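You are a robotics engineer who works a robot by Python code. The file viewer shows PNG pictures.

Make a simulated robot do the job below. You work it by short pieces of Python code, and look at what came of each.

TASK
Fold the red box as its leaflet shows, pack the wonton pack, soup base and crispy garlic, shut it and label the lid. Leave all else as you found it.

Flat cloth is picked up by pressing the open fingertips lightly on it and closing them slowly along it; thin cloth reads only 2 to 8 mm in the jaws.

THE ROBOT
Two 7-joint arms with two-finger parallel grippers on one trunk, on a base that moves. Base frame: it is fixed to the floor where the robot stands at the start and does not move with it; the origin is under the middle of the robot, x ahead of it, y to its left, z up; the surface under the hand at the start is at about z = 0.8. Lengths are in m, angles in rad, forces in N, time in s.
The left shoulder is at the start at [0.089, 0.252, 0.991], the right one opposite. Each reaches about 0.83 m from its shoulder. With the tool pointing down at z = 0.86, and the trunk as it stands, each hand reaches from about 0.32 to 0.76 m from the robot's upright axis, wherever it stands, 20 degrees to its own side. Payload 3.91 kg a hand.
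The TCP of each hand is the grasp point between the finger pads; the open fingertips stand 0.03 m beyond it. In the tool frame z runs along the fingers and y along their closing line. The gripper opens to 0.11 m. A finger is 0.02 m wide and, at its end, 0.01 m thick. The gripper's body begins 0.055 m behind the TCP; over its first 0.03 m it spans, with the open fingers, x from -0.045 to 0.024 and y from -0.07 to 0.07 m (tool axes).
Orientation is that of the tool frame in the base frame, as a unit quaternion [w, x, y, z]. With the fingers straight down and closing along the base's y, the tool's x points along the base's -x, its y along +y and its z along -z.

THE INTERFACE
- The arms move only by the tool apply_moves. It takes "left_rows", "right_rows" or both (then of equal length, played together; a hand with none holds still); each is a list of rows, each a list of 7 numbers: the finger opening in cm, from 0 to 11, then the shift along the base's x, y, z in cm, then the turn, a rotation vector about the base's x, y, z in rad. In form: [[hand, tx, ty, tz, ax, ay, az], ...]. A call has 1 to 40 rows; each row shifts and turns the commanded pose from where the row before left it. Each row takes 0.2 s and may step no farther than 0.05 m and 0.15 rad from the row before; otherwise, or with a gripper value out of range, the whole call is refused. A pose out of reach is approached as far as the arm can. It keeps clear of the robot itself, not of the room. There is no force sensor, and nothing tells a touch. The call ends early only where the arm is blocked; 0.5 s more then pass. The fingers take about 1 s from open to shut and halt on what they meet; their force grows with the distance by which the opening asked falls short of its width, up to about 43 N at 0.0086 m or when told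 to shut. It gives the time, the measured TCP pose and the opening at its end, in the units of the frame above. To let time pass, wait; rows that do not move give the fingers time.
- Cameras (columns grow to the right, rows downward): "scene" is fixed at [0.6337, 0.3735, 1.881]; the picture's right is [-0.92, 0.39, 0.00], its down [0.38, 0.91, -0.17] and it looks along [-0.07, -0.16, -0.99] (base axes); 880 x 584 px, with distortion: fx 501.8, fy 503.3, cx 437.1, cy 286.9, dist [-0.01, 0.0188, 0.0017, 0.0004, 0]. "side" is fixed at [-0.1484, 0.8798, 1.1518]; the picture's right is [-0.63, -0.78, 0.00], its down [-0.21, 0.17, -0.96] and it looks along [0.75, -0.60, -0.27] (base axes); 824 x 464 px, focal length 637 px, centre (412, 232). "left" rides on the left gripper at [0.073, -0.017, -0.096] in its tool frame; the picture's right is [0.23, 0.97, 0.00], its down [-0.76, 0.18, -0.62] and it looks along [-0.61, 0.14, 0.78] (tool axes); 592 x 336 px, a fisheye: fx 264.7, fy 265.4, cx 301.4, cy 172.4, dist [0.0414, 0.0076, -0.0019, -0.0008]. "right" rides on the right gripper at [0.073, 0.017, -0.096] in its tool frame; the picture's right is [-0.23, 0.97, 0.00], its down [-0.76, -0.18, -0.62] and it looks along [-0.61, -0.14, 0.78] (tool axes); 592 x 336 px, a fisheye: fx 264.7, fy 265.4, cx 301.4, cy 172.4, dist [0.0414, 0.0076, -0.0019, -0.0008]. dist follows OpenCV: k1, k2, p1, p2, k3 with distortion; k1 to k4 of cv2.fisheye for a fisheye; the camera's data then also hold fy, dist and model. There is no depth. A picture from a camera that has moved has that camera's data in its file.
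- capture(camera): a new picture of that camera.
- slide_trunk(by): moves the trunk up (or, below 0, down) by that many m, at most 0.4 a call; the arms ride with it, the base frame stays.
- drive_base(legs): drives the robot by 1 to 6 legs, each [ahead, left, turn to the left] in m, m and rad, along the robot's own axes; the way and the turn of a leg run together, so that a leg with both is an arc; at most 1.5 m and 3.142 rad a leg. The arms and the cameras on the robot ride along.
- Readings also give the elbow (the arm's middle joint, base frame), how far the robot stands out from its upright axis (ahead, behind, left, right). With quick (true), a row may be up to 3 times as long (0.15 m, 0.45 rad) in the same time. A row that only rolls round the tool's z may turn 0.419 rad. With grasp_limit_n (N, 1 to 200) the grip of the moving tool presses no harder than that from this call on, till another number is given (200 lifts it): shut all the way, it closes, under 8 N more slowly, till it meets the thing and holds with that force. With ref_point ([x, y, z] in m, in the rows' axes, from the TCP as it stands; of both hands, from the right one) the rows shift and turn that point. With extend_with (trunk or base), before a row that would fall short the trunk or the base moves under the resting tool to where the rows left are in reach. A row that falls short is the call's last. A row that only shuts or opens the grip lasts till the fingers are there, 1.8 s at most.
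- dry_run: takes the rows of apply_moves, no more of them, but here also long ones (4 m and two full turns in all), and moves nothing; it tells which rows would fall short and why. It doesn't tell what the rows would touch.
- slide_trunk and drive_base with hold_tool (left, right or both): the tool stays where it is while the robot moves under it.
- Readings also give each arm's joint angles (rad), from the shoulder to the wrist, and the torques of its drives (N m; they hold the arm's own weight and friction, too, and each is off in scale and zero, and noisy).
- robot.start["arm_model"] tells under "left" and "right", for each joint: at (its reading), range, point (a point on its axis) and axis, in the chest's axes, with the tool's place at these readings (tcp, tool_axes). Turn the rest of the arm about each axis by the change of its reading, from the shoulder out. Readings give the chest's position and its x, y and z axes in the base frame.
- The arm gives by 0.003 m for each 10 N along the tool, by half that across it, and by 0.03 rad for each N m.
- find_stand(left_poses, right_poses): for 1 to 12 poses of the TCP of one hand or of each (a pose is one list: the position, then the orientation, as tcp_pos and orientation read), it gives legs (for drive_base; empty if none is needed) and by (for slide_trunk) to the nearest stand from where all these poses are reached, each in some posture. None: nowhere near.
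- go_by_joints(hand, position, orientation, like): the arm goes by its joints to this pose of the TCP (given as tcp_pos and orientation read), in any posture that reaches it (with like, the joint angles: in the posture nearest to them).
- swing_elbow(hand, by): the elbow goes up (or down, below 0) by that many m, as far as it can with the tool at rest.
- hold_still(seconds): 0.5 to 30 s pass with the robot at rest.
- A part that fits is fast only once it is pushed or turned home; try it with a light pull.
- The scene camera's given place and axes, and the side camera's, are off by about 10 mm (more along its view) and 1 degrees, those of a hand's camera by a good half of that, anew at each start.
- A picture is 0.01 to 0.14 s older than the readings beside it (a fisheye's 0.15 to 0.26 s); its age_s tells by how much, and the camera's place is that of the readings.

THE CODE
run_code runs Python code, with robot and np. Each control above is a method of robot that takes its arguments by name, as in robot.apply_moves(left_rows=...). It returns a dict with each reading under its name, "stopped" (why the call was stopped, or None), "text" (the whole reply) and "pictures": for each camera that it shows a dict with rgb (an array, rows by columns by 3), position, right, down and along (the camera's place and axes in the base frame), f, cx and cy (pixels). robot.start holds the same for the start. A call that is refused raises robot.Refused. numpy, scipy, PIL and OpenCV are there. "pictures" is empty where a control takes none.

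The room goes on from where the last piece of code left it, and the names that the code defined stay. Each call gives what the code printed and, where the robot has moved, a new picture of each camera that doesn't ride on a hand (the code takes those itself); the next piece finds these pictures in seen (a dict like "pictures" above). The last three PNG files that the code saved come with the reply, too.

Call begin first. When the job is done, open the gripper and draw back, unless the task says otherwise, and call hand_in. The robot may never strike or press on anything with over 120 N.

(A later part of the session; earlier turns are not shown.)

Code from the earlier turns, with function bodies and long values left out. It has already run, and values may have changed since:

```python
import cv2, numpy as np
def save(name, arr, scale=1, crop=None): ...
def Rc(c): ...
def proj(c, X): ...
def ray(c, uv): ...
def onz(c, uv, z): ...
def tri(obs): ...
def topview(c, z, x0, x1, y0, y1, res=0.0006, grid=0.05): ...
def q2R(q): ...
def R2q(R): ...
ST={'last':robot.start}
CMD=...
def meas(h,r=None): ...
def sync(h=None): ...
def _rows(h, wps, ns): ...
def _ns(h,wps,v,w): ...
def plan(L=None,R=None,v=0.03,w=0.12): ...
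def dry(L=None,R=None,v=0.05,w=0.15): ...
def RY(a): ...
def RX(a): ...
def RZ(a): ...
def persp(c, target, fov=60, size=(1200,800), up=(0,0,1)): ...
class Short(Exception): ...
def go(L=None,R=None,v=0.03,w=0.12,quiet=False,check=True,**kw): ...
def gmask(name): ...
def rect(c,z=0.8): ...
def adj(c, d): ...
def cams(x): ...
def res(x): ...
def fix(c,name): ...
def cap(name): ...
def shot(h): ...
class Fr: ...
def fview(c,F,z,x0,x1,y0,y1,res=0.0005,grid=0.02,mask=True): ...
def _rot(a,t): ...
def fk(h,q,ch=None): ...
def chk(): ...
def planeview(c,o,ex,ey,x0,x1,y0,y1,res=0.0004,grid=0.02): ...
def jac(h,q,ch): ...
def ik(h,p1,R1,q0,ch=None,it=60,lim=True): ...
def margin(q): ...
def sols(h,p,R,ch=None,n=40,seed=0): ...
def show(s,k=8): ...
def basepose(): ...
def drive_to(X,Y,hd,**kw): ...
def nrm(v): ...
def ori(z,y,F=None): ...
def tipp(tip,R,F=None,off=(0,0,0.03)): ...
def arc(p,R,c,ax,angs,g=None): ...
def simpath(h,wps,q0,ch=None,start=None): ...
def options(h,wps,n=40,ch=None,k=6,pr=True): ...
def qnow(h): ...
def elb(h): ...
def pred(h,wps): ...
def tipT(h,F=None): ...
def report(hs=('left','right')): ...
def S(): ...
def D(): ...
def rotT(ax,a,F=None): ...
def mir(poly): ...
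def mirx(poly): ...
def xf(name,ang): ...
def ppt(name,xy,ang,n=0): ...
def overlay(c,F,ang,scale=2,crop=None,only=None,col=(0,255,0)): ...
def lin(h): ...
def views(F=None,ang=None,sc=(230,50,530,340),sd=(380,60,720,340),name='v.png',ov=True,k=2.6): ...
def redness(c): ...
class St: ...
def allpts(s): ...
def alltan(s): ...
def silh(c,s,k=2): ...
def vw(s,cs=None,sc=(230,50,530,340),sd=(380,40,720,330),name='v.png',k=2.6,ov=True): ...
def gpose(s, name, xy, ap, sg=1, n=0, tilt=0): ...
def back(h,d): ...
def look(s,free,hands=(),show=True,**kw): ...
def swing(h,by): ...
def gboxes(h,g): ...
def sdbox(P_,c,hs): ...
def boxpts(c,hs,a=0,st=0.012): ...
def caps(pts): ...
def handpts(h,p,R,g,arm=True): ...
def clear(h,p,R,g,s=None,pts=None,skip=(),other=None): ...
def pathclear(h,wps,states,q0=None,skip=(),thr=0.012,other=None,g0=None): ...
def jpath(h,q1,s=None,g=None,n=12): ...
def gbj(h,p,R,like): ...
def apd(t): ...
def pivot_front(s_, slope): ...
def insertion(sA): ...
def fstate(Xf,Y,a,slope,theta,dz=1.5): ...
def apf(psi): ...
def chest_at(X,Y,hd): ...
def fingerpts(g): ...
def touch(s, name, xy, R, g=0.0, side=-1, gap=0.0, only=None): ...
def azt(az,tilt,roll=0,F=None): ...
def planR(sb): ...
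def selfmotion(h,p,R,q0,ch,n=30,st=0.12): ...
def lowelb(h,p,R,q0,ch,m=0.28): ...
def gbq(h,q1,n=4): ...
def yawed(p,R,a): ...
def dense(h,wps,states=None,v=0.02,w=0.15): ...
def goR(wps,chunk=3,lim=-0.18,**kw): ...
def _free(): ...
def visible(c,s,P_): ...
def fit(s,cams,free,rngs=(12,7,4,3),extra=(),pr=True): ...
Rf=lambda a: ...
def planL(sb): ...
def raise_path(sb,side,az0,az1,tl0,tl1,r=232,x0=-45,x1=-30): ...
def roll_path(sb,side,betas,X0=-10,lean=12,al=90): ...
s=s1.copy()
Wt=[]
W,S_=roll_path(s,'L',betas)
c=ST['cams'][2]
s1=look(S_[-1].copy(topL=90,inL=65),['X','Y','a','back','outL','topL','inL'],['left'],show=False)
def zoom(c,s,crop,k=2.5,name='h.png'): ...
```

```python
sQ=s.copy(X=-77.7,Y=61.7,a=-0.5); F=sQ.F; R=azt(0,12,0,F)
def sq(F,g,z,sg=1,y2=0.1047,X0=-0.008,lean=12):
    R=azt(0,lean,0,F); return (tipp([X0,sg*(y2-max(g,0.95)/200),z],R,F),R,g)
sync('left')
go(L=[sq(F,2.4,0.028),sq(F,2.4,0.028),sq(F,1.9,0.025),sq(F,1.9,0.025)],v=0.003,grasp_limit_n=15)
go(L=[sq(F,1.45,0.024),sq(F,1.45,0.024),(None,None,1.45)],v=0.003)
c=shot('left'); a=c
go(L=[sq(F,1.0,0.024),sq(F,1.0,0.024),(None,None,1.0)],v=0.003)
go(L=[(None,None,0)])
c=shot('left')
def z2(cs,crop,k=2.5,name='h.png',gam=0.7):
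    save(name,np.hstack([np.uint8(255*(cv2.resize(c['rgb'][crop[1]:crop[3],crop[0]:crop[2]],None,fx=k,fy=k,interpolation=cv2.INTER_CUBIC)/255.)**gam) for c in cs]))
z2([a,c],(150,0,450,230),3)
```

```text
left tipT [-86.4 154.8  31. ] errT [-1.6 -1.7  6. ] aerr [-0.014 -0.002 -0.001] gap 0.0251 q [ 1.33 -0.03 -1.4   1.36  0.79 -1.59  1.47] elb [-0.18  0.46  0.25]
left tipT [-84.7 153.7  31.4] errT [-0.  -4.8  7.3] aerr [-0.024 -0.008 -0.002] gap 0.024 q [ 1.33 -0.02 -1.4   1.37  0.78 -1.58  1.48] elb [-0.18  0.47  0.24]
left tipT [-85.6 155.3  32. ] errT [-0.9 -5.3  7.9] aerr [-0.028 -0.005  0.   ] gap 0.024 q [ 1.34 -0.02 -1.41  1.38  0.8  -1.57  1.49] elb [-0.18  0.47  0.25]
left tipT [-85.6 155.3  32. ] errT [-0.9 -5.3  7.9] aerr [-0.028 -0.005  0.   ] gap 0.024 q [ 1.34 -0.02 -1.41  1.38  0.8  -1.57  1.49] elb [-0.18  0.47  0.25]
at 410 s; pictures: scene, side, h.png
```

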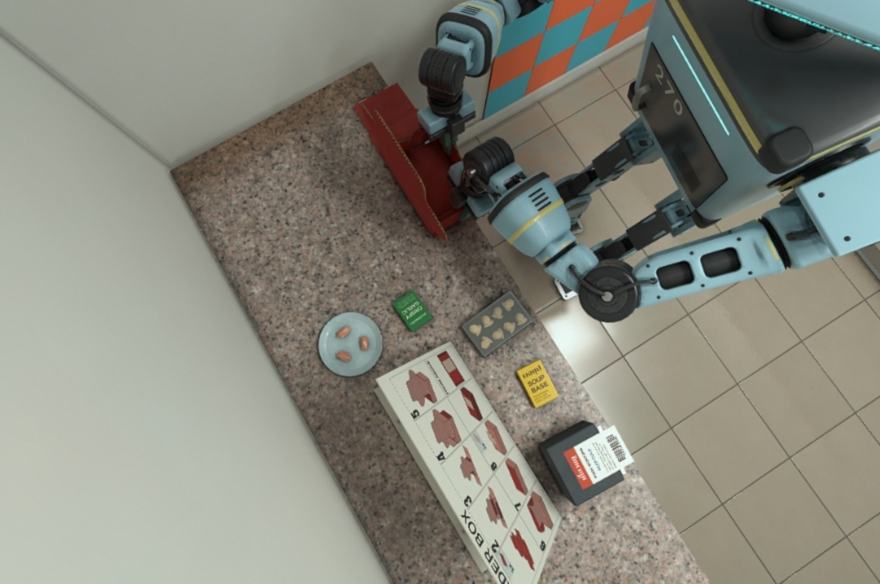

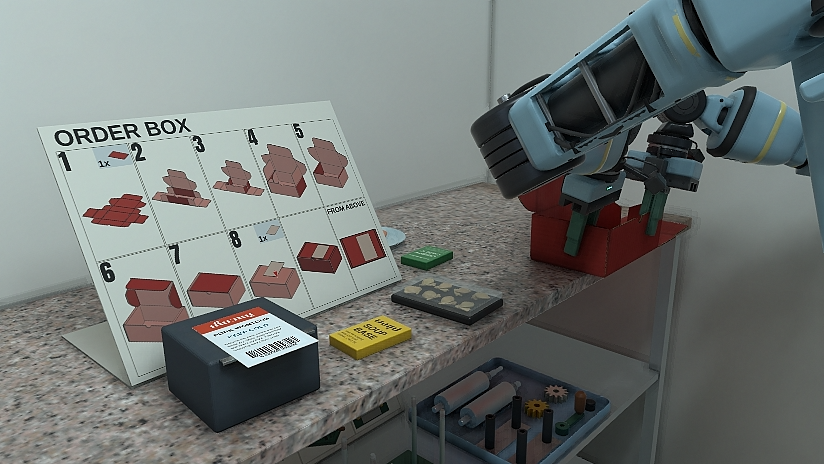

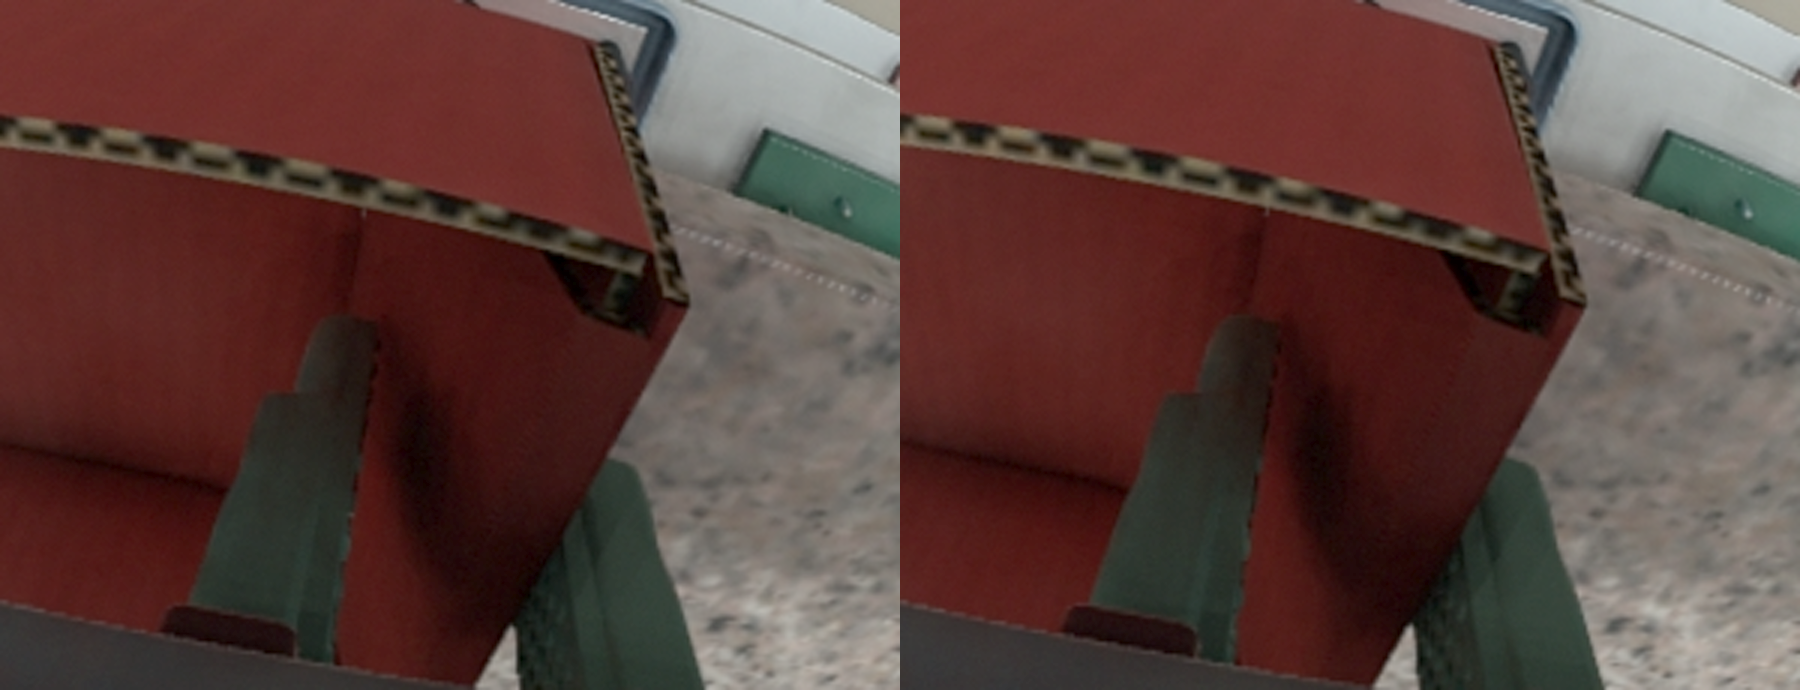

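```python
go(L=[sq(F,2.4,0.032)[:2]+(0,),(None,None,0),(None,None,0)],v=0.003)
go(L=[sq(F,3.0,0.032),sq(F,3.6,0.032),sq(F,3.6,0.032)],v=0.003)
go(L=[sq(F,4.2,0.026),sq(F,4.2,0.02),sq(F,4.2,0.02)],v=0.003)
a=shot('left')
go(L=[sq(F,3.6,0.02),sq(F,3.6,0.02),sq(F,3.0,0.02),sq(F,3.0,0.02),sq(F,2.5,0.02),sq(F,2.5,0.02)],v=0.003)
go(L=[sq(F,2.0,0.021),sq(F,2.0,0.021),sq(F,1.5,0.021),sq(F,1.5,0.021)],v=0.003,grasp_limit_n=25)
c=shot('left'); z2([a,c],(150,0,450,230),3)
```

```text
left tipT [-82.9 154.   32.7] errT [1.8 0.  0.6] aerr [-0.016 -0.004 -0.001] gap 0.024 q [ 1.35 -0.03 -1.41  1.36  0.81 -1.58  1.48] elb [-0.18  0.46  0.25]
left tipT [-84.3 150.   32. ] errT [ 0.5  1.7 -0.1] aerr [-0.006 -0.007  0.   ] gap 0.0363 q [ 1.35 -0.05 -1.41  1.33  0.8  -1.58  1.48] elb [-0.18  0.46  0.25]
left tipT [-83.2 146.8  20.3] errT [1.6 1.5 0.2] aerr [-0.007 -0.007  0.002] gap 0.0422 q [ 1.34 -0.06 -1.42  1.29  0.78 -1.56  1.47] elb [-0.18  0.45  0.25]
left tipT [-84.2 153.5  19.9] errT [ 0.4 -0.3 -0.2] aerr [-0.009 -0.009  0.004] gap 0.0274 q [ 1.33 -0.04 -1.42  1.33  0.78 -1.56  1.48] elb [-0.18  0.46  0.25]
left tipT [-84.7 158.7  19.8] errT [ 0.1  0.3 -1.2] aerr [-0.021  0.     0.009] gap 0.0197 q [ 1.32 -0.02 -1.41  1.36  0.78 -1.56  1.48] elb [-0.18  0.47  0.24]
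at 418 s; pictures: scene, side, h.png
```

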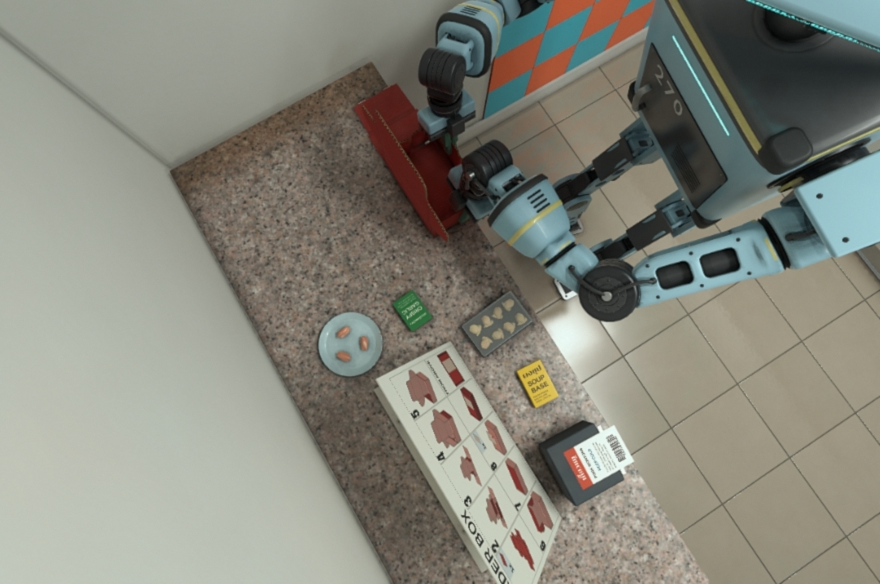

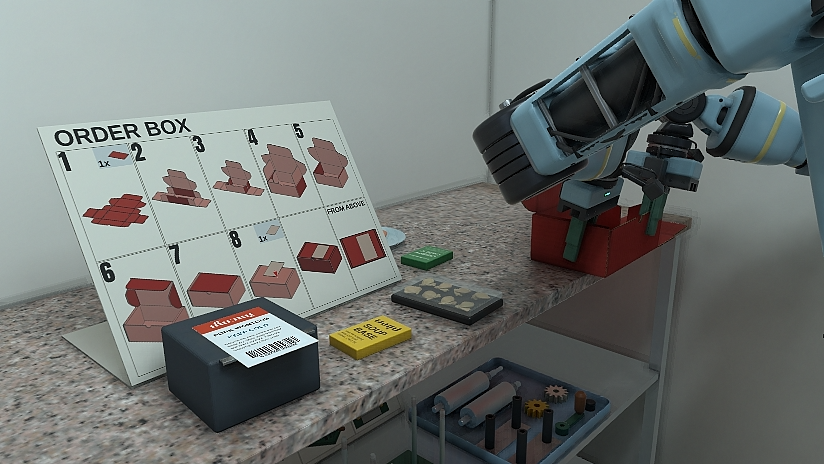

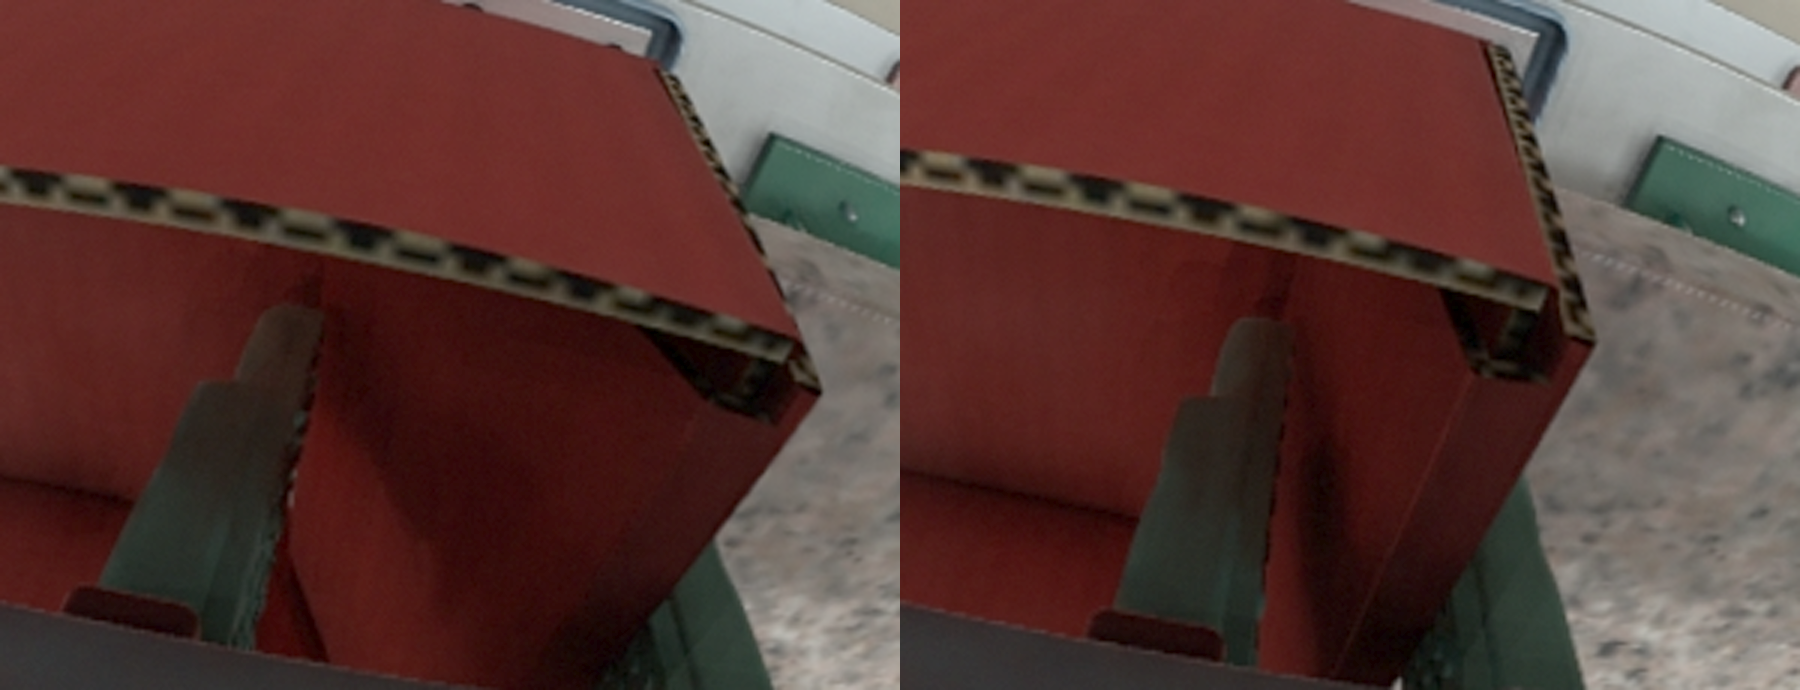

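```python
import inspect
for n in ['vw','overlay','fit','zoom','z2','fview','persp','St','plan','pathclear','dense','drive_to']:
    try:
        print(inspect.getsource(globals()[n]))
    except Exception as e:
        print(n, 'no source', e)
print(s.d, s1.d)
report()
s2=look(s1,[],hands=('left','right'))
```

```text
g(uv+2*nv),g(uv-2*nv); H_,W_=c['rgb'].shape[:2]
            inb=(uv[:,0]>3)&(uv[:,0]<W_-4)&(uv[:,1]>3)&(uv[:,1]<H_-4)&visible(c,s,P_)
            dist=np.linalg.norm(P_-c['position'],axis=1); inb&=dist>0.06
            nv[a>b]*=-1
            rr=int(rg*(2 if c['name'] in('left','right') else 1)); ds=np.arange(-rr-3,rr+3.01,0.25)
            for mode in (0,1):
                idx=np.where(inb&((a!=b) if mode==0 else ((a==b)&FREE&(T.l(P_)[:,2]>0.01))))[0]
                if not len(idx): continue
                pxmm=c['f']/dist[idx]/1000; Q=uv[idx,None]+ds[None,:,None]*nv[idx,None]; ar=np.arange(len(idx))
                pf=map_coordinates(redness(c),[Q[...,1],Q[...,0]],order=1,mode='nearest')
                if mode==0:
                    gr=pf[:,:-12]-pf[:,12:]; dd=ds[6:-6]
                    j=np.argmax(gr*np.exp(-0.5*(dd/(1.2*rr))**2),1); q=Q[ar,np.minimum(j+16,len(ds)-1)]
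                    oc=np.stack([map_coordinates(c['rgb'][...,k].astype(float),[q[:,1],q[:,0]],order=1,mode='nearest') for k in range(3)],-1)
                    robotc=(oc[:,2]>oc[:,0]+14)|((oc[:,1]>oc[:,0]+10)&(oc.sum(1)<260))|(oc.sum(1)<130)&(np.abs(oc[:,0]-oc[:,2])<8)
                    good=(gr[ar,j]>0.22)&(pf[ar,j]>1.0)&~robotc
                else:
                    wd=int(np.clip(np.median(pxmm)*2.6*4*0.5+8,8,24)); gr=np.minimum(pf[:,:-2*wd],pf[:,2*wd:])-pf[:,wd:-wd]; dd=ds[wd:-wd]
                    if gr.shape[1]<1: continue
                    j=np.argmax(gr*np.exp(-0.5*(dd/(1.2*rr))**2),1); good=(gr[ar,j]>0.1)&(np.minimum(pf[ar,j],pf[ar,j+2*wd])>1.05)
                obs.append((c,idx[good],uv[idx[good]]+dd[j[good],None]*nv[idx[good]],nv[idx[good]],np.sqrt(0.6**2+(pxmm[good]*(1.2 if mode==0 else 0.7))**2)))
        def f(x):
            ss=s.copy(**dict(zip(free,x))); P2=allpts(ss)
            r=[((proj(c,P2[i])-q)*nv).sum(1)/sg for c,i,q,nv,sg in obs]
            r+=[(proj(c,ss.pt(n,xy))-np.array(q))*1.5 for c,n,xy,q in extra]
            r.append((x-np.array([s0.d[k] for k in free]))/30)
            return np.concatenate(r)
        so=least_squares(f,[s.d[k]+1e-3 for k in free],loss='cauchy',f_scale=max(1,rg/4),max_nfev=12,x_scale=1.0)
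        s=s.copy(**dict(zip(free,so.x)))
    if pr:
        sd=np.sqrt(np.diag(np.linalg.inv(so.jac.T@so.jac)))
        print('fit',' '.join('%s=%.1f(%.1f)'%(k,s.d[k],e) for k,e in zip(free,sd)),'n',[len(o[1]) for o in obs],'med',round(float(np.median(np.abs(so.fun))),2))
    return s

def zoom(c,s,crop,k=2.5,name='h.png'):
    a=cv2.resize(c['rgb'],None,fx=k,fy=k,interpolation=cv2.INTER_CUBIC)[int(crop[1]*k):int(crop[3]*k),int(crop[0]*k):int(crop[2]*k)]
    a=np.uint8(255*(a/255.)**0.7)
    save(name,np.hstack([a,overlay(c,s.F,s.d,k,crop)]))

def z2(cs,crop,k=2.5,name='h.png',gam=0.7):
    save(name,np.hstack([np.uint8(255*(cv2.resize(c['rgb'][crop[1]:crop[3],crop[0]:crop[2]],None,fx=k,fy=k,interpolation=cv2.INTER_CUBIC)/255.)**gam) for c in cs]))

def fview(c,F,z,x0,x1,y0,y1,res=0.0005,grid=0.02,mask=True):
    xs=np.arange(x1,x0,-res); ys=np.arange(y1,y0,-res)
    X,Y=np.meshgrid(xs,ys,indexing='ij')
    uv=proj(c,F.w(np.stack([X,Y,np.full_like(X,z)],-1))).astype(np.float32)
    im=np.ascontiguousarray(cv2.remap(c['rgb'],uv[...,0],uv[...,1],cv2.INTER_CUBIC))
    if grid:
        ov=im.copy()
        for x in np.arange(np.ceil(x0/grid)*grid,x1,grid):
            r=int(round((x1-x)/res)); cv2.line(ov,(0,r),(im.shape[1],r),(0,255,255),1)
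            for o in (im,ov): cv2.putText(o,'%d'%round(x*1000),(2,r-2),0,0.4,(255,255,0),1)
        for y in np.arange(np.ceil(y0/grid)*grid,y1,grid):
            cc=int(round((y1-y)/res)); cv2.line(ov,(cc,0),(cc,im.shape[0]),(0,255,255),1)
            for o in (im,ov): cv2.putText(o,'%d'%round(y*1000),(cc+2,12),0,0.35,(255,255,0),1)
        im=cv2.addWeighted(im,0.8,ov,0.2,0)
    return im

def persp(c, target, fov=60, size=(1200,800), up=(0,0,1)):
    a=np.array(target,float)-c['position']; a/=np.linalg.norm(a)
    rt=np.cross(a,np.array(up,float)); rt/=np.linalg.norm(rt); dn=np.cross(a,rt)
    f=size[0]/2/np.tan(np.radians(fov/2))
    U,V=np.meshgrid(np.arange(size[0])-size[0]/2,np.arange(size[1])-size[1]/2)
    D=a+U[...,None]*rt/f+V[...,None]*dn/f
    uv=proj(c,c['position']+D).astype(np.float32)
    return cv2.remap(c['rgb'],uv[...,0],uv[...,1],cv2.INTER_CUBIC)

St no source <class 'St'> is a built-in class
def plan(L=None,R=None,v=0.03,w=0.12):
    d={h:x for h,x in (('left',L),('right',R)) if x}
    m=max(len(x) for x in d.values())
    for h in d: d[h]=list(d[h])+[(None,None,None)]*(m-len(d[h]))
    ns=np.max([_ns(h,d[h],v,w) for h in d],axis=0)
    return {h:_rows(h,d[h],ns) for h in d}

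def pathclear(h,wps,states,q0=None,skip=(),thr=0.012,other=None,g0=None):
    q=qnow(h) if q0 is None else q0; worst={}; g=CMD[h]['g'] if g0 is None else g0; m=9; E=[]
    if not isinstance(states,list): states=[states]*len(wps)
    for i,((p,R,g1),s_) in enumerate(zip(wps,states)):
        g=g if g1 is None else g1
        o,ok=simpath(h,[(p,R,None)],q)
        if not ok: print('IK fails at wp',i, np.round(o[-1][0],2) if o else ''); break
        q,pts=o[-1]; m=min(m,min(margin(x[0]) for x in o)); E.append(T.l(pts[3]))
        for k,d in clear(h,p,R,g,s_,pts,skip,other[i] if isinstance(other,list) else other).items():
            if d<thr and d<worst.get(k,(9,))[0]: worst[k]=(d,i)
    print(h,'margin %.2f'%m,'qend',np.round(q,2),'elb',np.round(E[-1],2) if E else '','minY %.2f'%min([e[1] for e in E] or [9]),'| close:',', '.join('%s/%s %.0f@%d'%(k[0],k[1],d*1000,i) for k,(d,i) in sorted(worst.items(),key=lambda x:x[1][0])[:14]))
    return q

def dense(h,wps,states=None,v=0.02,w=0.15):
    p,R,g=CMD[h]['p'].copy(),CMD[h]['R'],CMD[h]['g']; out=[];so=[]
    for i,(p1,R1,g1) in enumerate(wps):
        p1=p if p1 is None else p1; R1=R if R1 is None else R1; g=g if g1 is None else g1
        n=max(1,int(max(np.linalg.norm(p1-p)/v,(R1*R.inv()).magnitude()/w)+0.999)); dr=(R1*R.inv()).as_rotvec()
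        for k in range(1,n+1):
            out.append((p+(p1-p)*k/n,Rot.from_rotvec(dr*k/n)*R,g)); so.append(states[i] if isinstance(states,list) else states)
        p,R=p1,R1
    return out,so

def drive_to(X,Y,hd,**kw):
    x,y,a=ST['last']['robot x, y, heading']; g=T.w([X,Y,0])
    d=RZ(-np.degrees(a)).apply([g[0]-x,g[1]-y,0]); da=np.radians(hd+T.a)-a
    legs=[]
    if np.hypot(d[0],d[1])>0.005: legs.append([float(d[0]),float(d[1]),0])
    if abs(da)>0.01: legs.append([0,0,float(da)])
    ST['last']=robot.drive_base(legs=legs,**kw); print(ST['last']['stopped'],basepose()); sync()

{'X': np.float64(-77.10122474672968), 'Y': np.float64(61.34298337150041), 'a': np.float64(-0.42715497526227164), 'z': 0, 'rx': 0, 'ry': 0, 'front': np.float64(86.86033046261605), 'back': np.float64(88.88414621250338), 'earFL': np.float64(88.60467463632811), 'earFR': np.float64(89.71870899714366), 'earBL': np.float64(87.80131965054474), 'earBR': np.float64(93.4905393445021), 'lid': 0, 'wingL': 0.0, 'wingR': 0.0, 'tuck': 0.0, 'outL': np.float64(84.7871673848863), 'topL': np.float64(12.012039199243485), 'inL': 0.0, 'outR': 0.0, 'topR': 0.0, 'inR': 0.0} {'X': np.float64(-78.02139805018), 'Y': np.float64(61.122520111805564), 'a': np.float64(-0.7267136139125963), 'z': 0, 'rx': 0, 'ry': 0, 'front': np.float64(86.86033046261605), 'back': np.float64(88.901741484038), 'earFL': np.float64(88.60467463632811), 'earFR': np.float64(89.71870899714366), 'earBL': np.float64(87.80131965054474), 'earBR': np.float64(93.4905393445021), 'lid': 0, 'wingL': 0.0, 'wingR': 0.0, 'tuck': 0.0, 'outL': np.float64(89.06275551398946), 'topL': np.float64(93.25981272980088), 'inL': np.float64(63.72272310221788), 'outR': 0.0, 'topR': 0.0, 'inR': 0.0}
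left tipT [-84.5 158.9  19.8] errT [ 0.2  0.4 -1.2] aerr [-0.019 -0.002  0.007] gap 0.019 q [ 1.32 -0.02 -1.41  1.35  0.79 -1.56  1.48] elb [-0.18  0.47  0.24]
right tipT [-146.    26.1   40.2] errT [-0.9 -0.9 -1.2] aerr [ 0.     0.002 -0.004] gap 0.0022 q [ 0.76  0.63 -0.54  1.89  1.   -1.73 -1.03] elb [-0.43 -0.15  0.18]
at 419 s; pictures: scene, side, v.png, h.png
```

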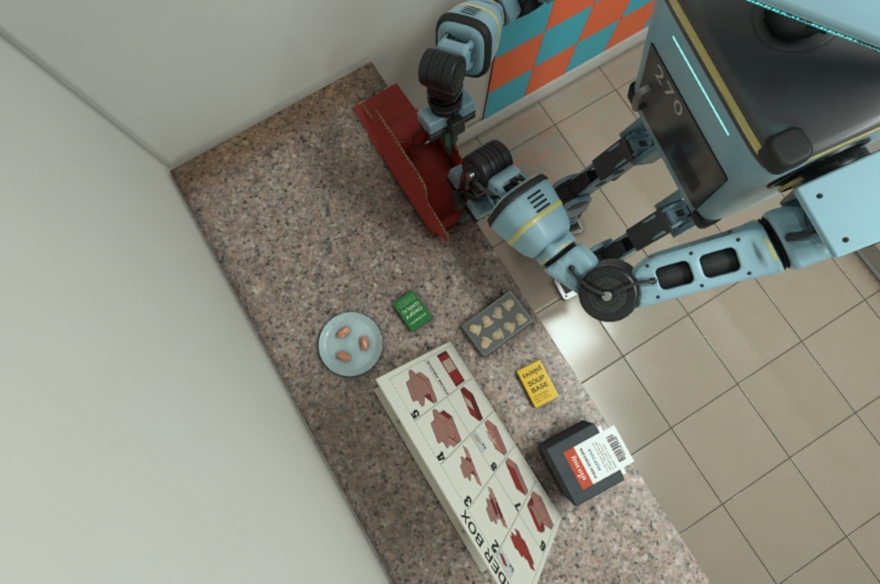

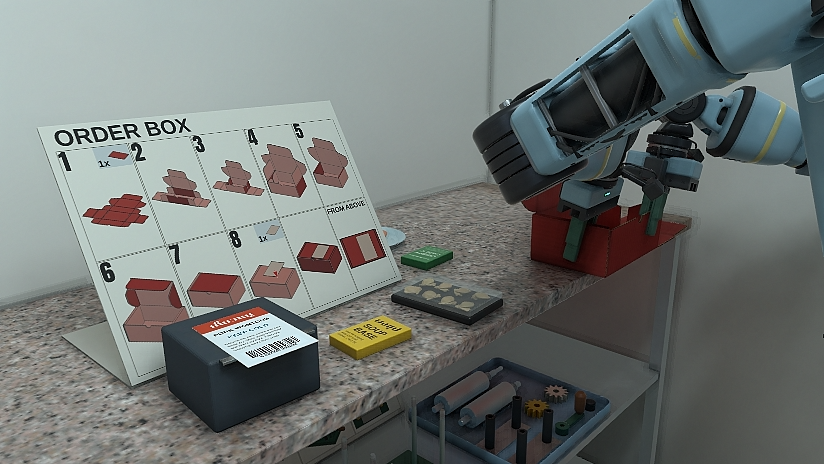

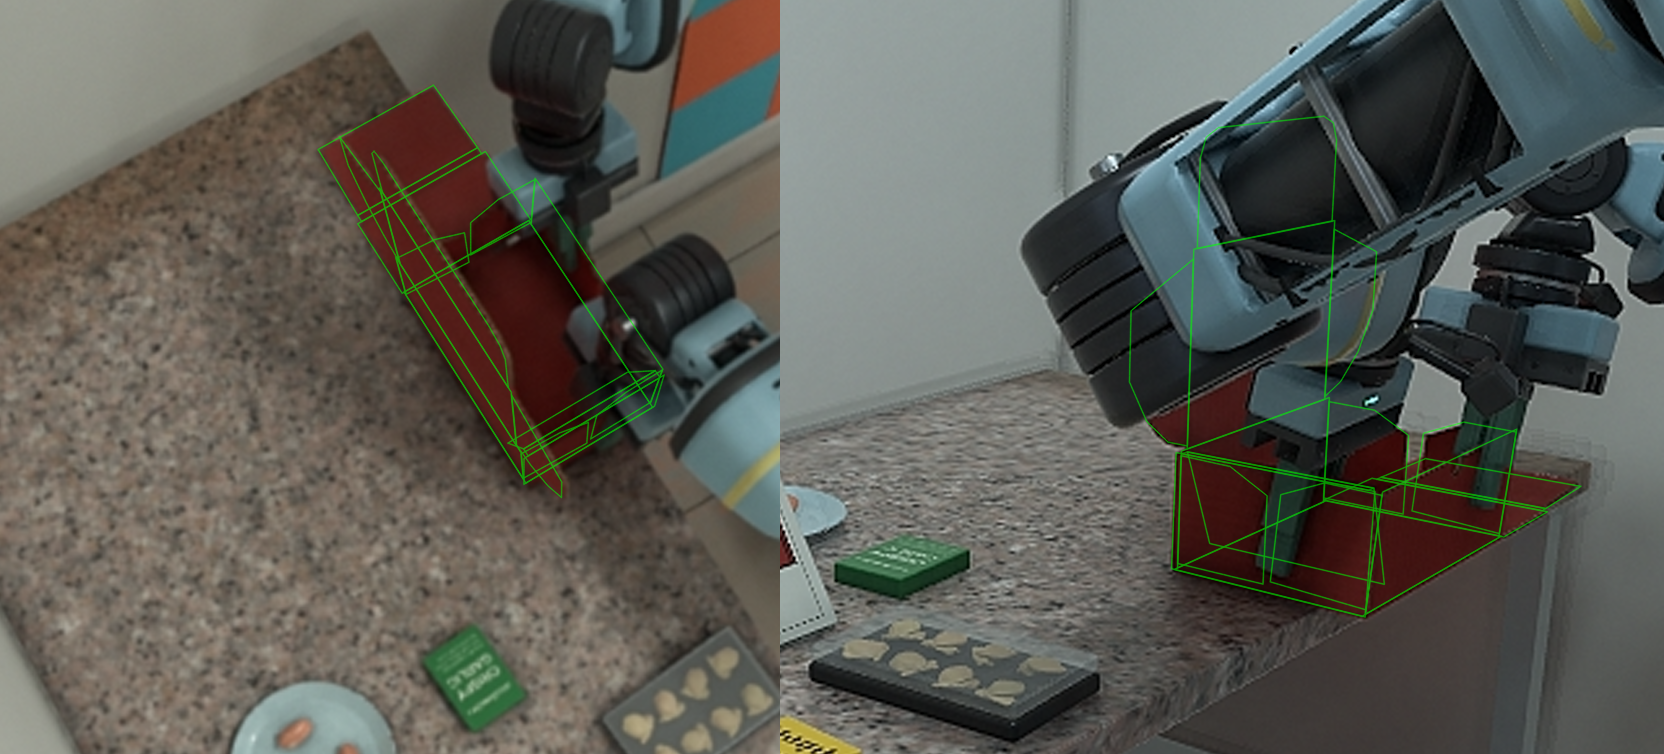

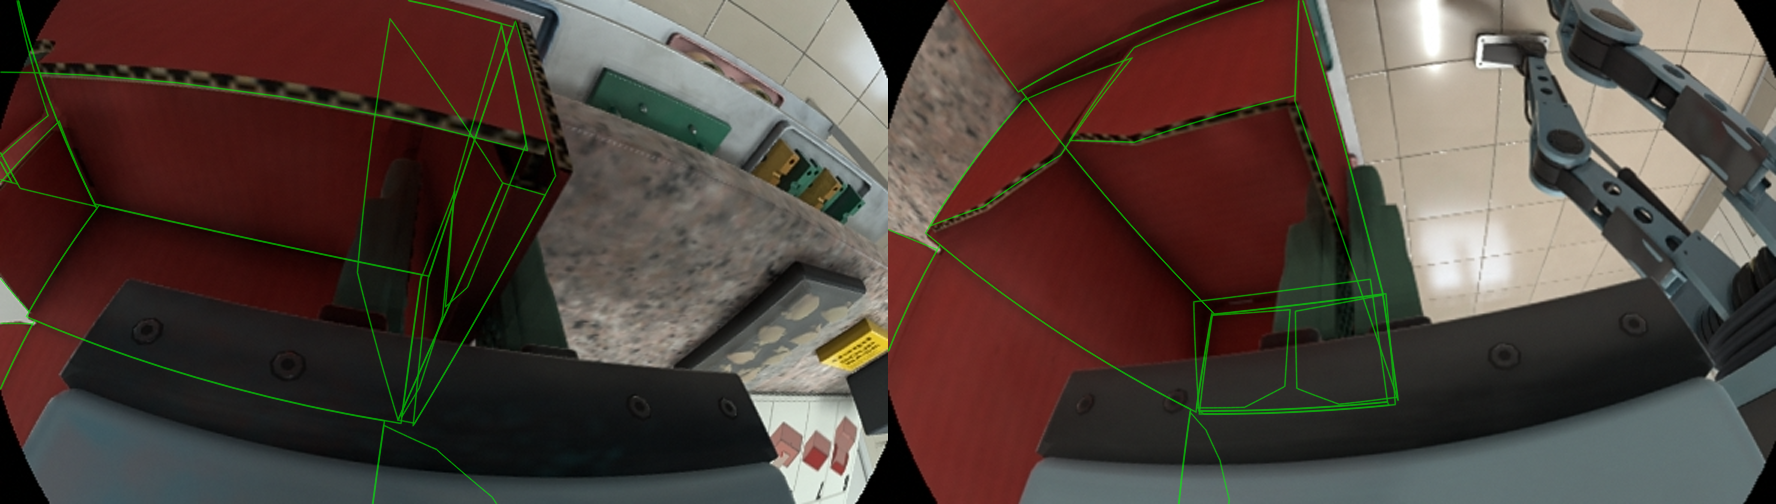

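```python
F=sQ.F
print(CMD['left']['g'], F.l(CMD['left']['p']+CMD['left']['R'].apply([0,0,0.03])))
go(L=[sq(F,1.2,0.022)],v=0.002)
ST['last']=robot.hold_still(seconds=0.8); report(['left'])
go(L=[sq(F,0.9,0.023)],v=0.002)
ST['last']=robot.hold_still(seconds=0.8); report(['left'])
c=cap('left'); z2([c],(150,0,450,260),k=4)
```

```text
1.5 [-0.008   0.0972  0.021 ]
left tipT [-85.3 161.3  22.9] errT [-0.5  1.3  0.9] aerr [-0.016 -0.002  0.003] gap 0.0151 q [ 1.33 -0.02 -1.41  1.36  0.79 -1.57  1.48] elb [-0.18  0.47  0.24]
left tipT [-85.3 161.3  22.8] errT [-0.5  1.3  0.8] aerr [-0.015 -0.002  0.005] gap 0.015 q [ 1.33 -0.02 -1.41  1.36  0.79 -1.57  1.48] elb [-0.18  0.47  0.24]
left tipT [-84.1 162.   21.7] errT [ 0.7  0.5 -1.3] aerr [-0.011 -0.003  0.006] gap 0.0113 q [ 1.33 -0.01 -1.41  1.37  0.78 -1.57  1.48] elb [-0.18  0.47  0.25]
left tipT [-83.9 162.   21.8] errT [ 0.8  0.6 -1.3] aerr [-0.011 -0.005  0.004] gap 0.0113 q [ 1.33 -0.01 -1.41  1.37  0.78 -1.57  1.48] elb [-0.18  0.47  0.25]
at 422 s; pictures: scene, side, h.png
```

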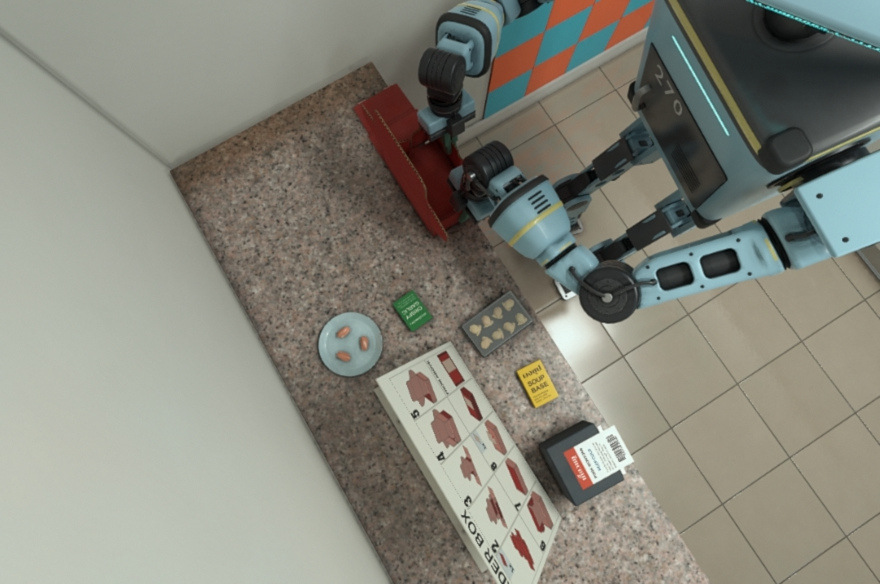

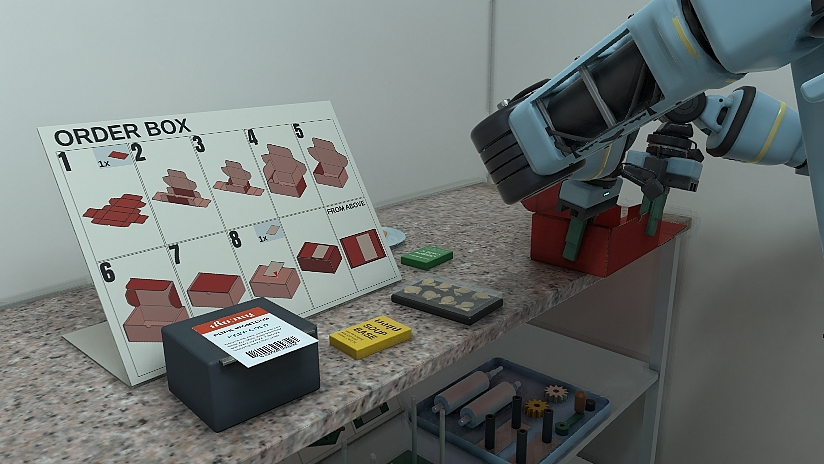

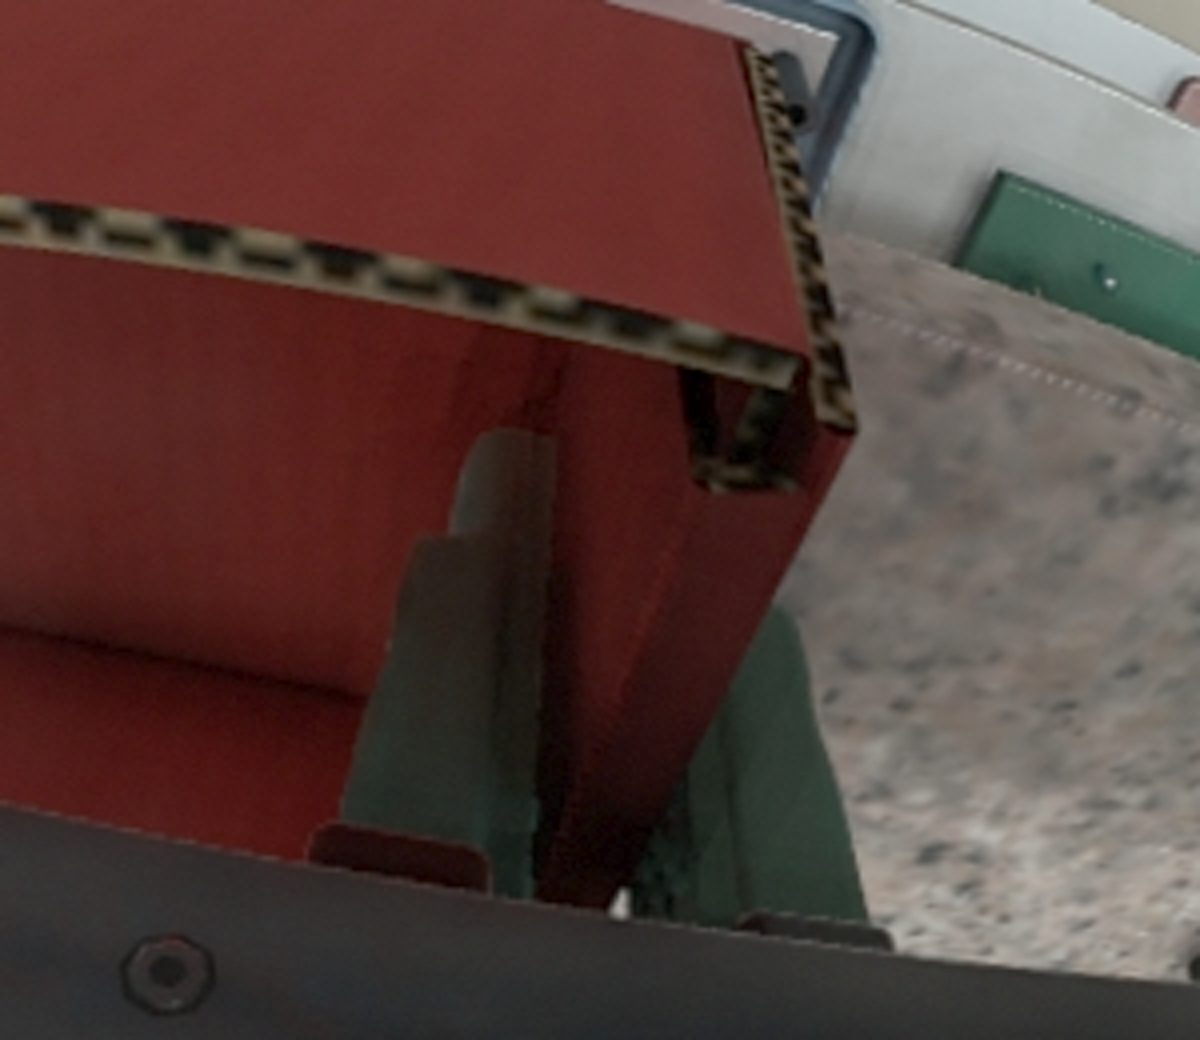

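```python
go(L=[sq(F,0.55,0.023)],v=0.002)
ST['last']=robot.hold_still(seconds=0.8); report(['left'])
go(L=[sq(F,0.2,0.023)],v=0.002)
ST['last']=robot.hold_still(seconds=0.8); report(['left'])
c=cap('left'); z2([c],(150,0,450,260),k=4)
```

```text
left tipT [-83.7 162.5  21.8] errT [ 0.9  0.8 -1.3] aerr [-0.001 -0.006  0.005] gap 0.0091 q [ 1.33 -0.02 -1.41  1.36  0.78 -1.58  1.48] elb [-0.18  0.47  0.24]
left tipT [-83.9 162.4  21.8] errT [ 0.8  0.7 -1.3] aerr [-0.001 -0.006  0.005] gap 0.0091 q [ 1.33 -0.02 -1.41  1.36  0.78 -1.58  1.48] elb [-0.18  0.47  0.24]
left tipT [-83.8 162.5  21.8] errT [ 0.8  0.8 -1.3] aerr [-0.001 -0.006  0.005] gap 0.009 q [ 1.33 -0.02 -1.41  1.36  0.78 -1.58  1.48] elb [-0.18  0.47  0.24]
left tipT [-83.8 162.6  21.8] errT [ 0.8  0.9 -1.3] aerr [-0.001 -0.006  0.005] gap 0.009 q [ 1.33 -0.02 -1.41  1.36  0.78 -1.58  1.48] elb [-0.18  0.47  0.24]
at 425 s; pictures: scene, side, h.png
```

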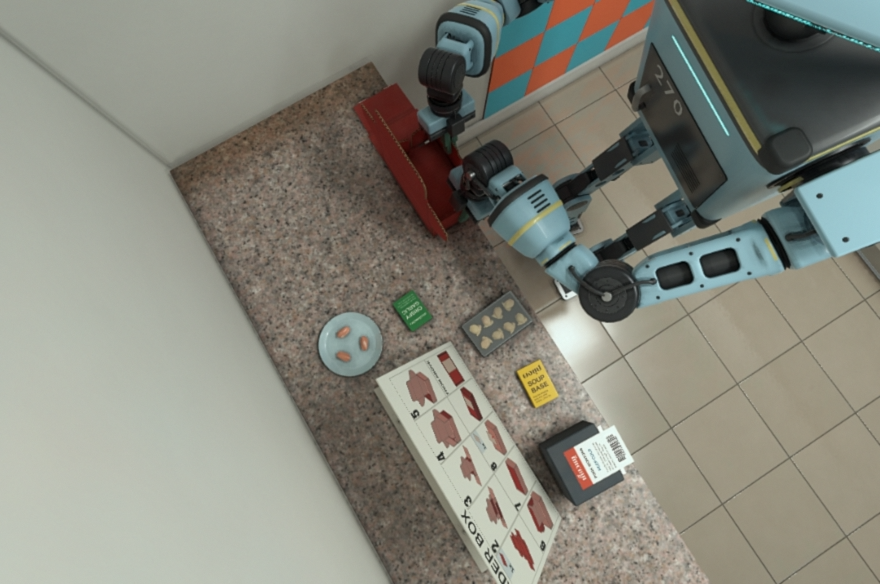

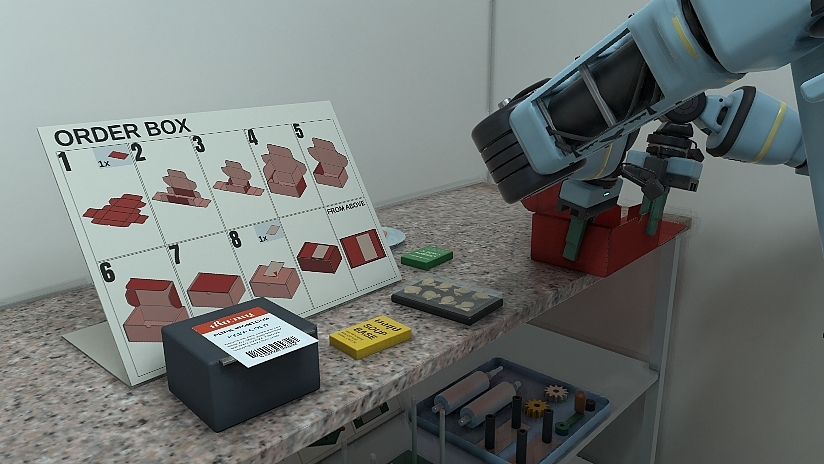

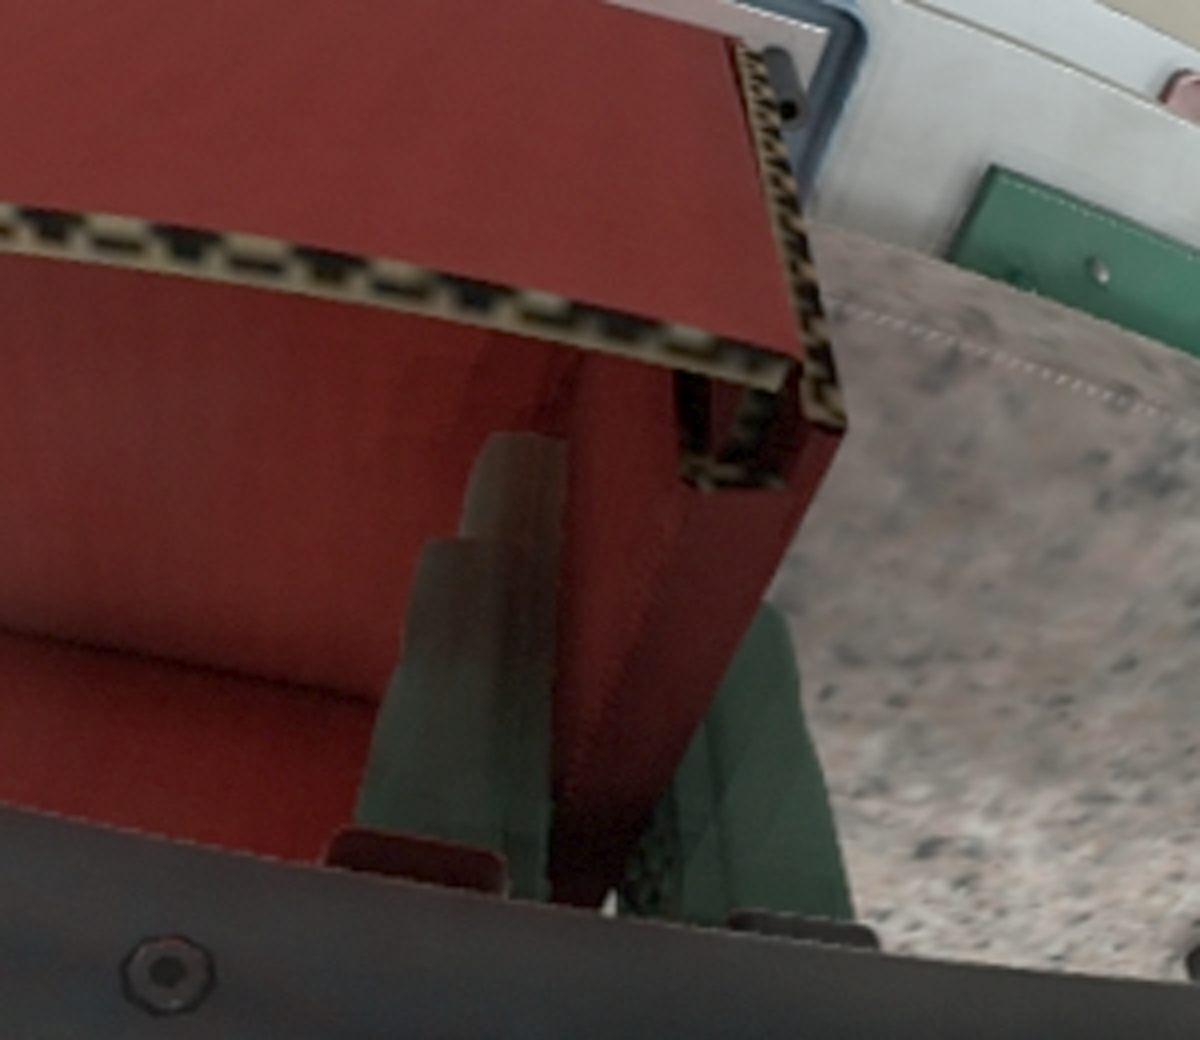

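```python
go(L=[sq(F,0.2,0.0205)],v=0.002)
ST['last']=robot.hold_still(seconds=0.5)
cs=[cap('left')]
p,R,_=sq(F,0.2,0.0215)
go(L=[(p,R,1.4)],v=0.002); cs.append(shot('left'))
go(L=[(p,R,2.4)],v=0.002); cs.append(shot('left')); report(['left'])
z2(cs,(200,0,400,260),k=3)
```

```text
left tipT [-83.8 162.6  21.8] errT [0.8 0.9 1.2] aerr [-0.001 -0.006  0.005] gap 0.009 q [ 1.33 -0.02 -1.41  1.36  0.78 -1.58  1.48] elb [-0.18  0.47  0.24]
left tipT [-84.2 162.7  21.2] errT [ 0.4  1.  -0.4] aerr [-0.    -0.006  0.003] gap 0.0137 q [ 1.33 -0.02 -1.41  1.35  0.78 -1.58  1.48] elb [-0.18  0.47  0.24]
left tipT [-84.2 162.8  21.3] errT [ 0.5  1.1 -0.3] aerr [-0.    -0.006  0.003] gap 0.0239 q [ 1.33 -0.02 -1.41  1.36  0.78 -1.58  1.48] elb [-0.18  0.47  0.24]
left tipT [-84.2 162.8  21.3] errT [ 0.5  1.1 -0.3] aerr [-0.    -0.006  0.003] gap 0.0239 q [ 1.33 -0.02 -1.41  1.36  0.78 -1.58  1.48] elb [-0.18  0.47  0.24]
at 428 s; pictures: scene, side, h.png
```

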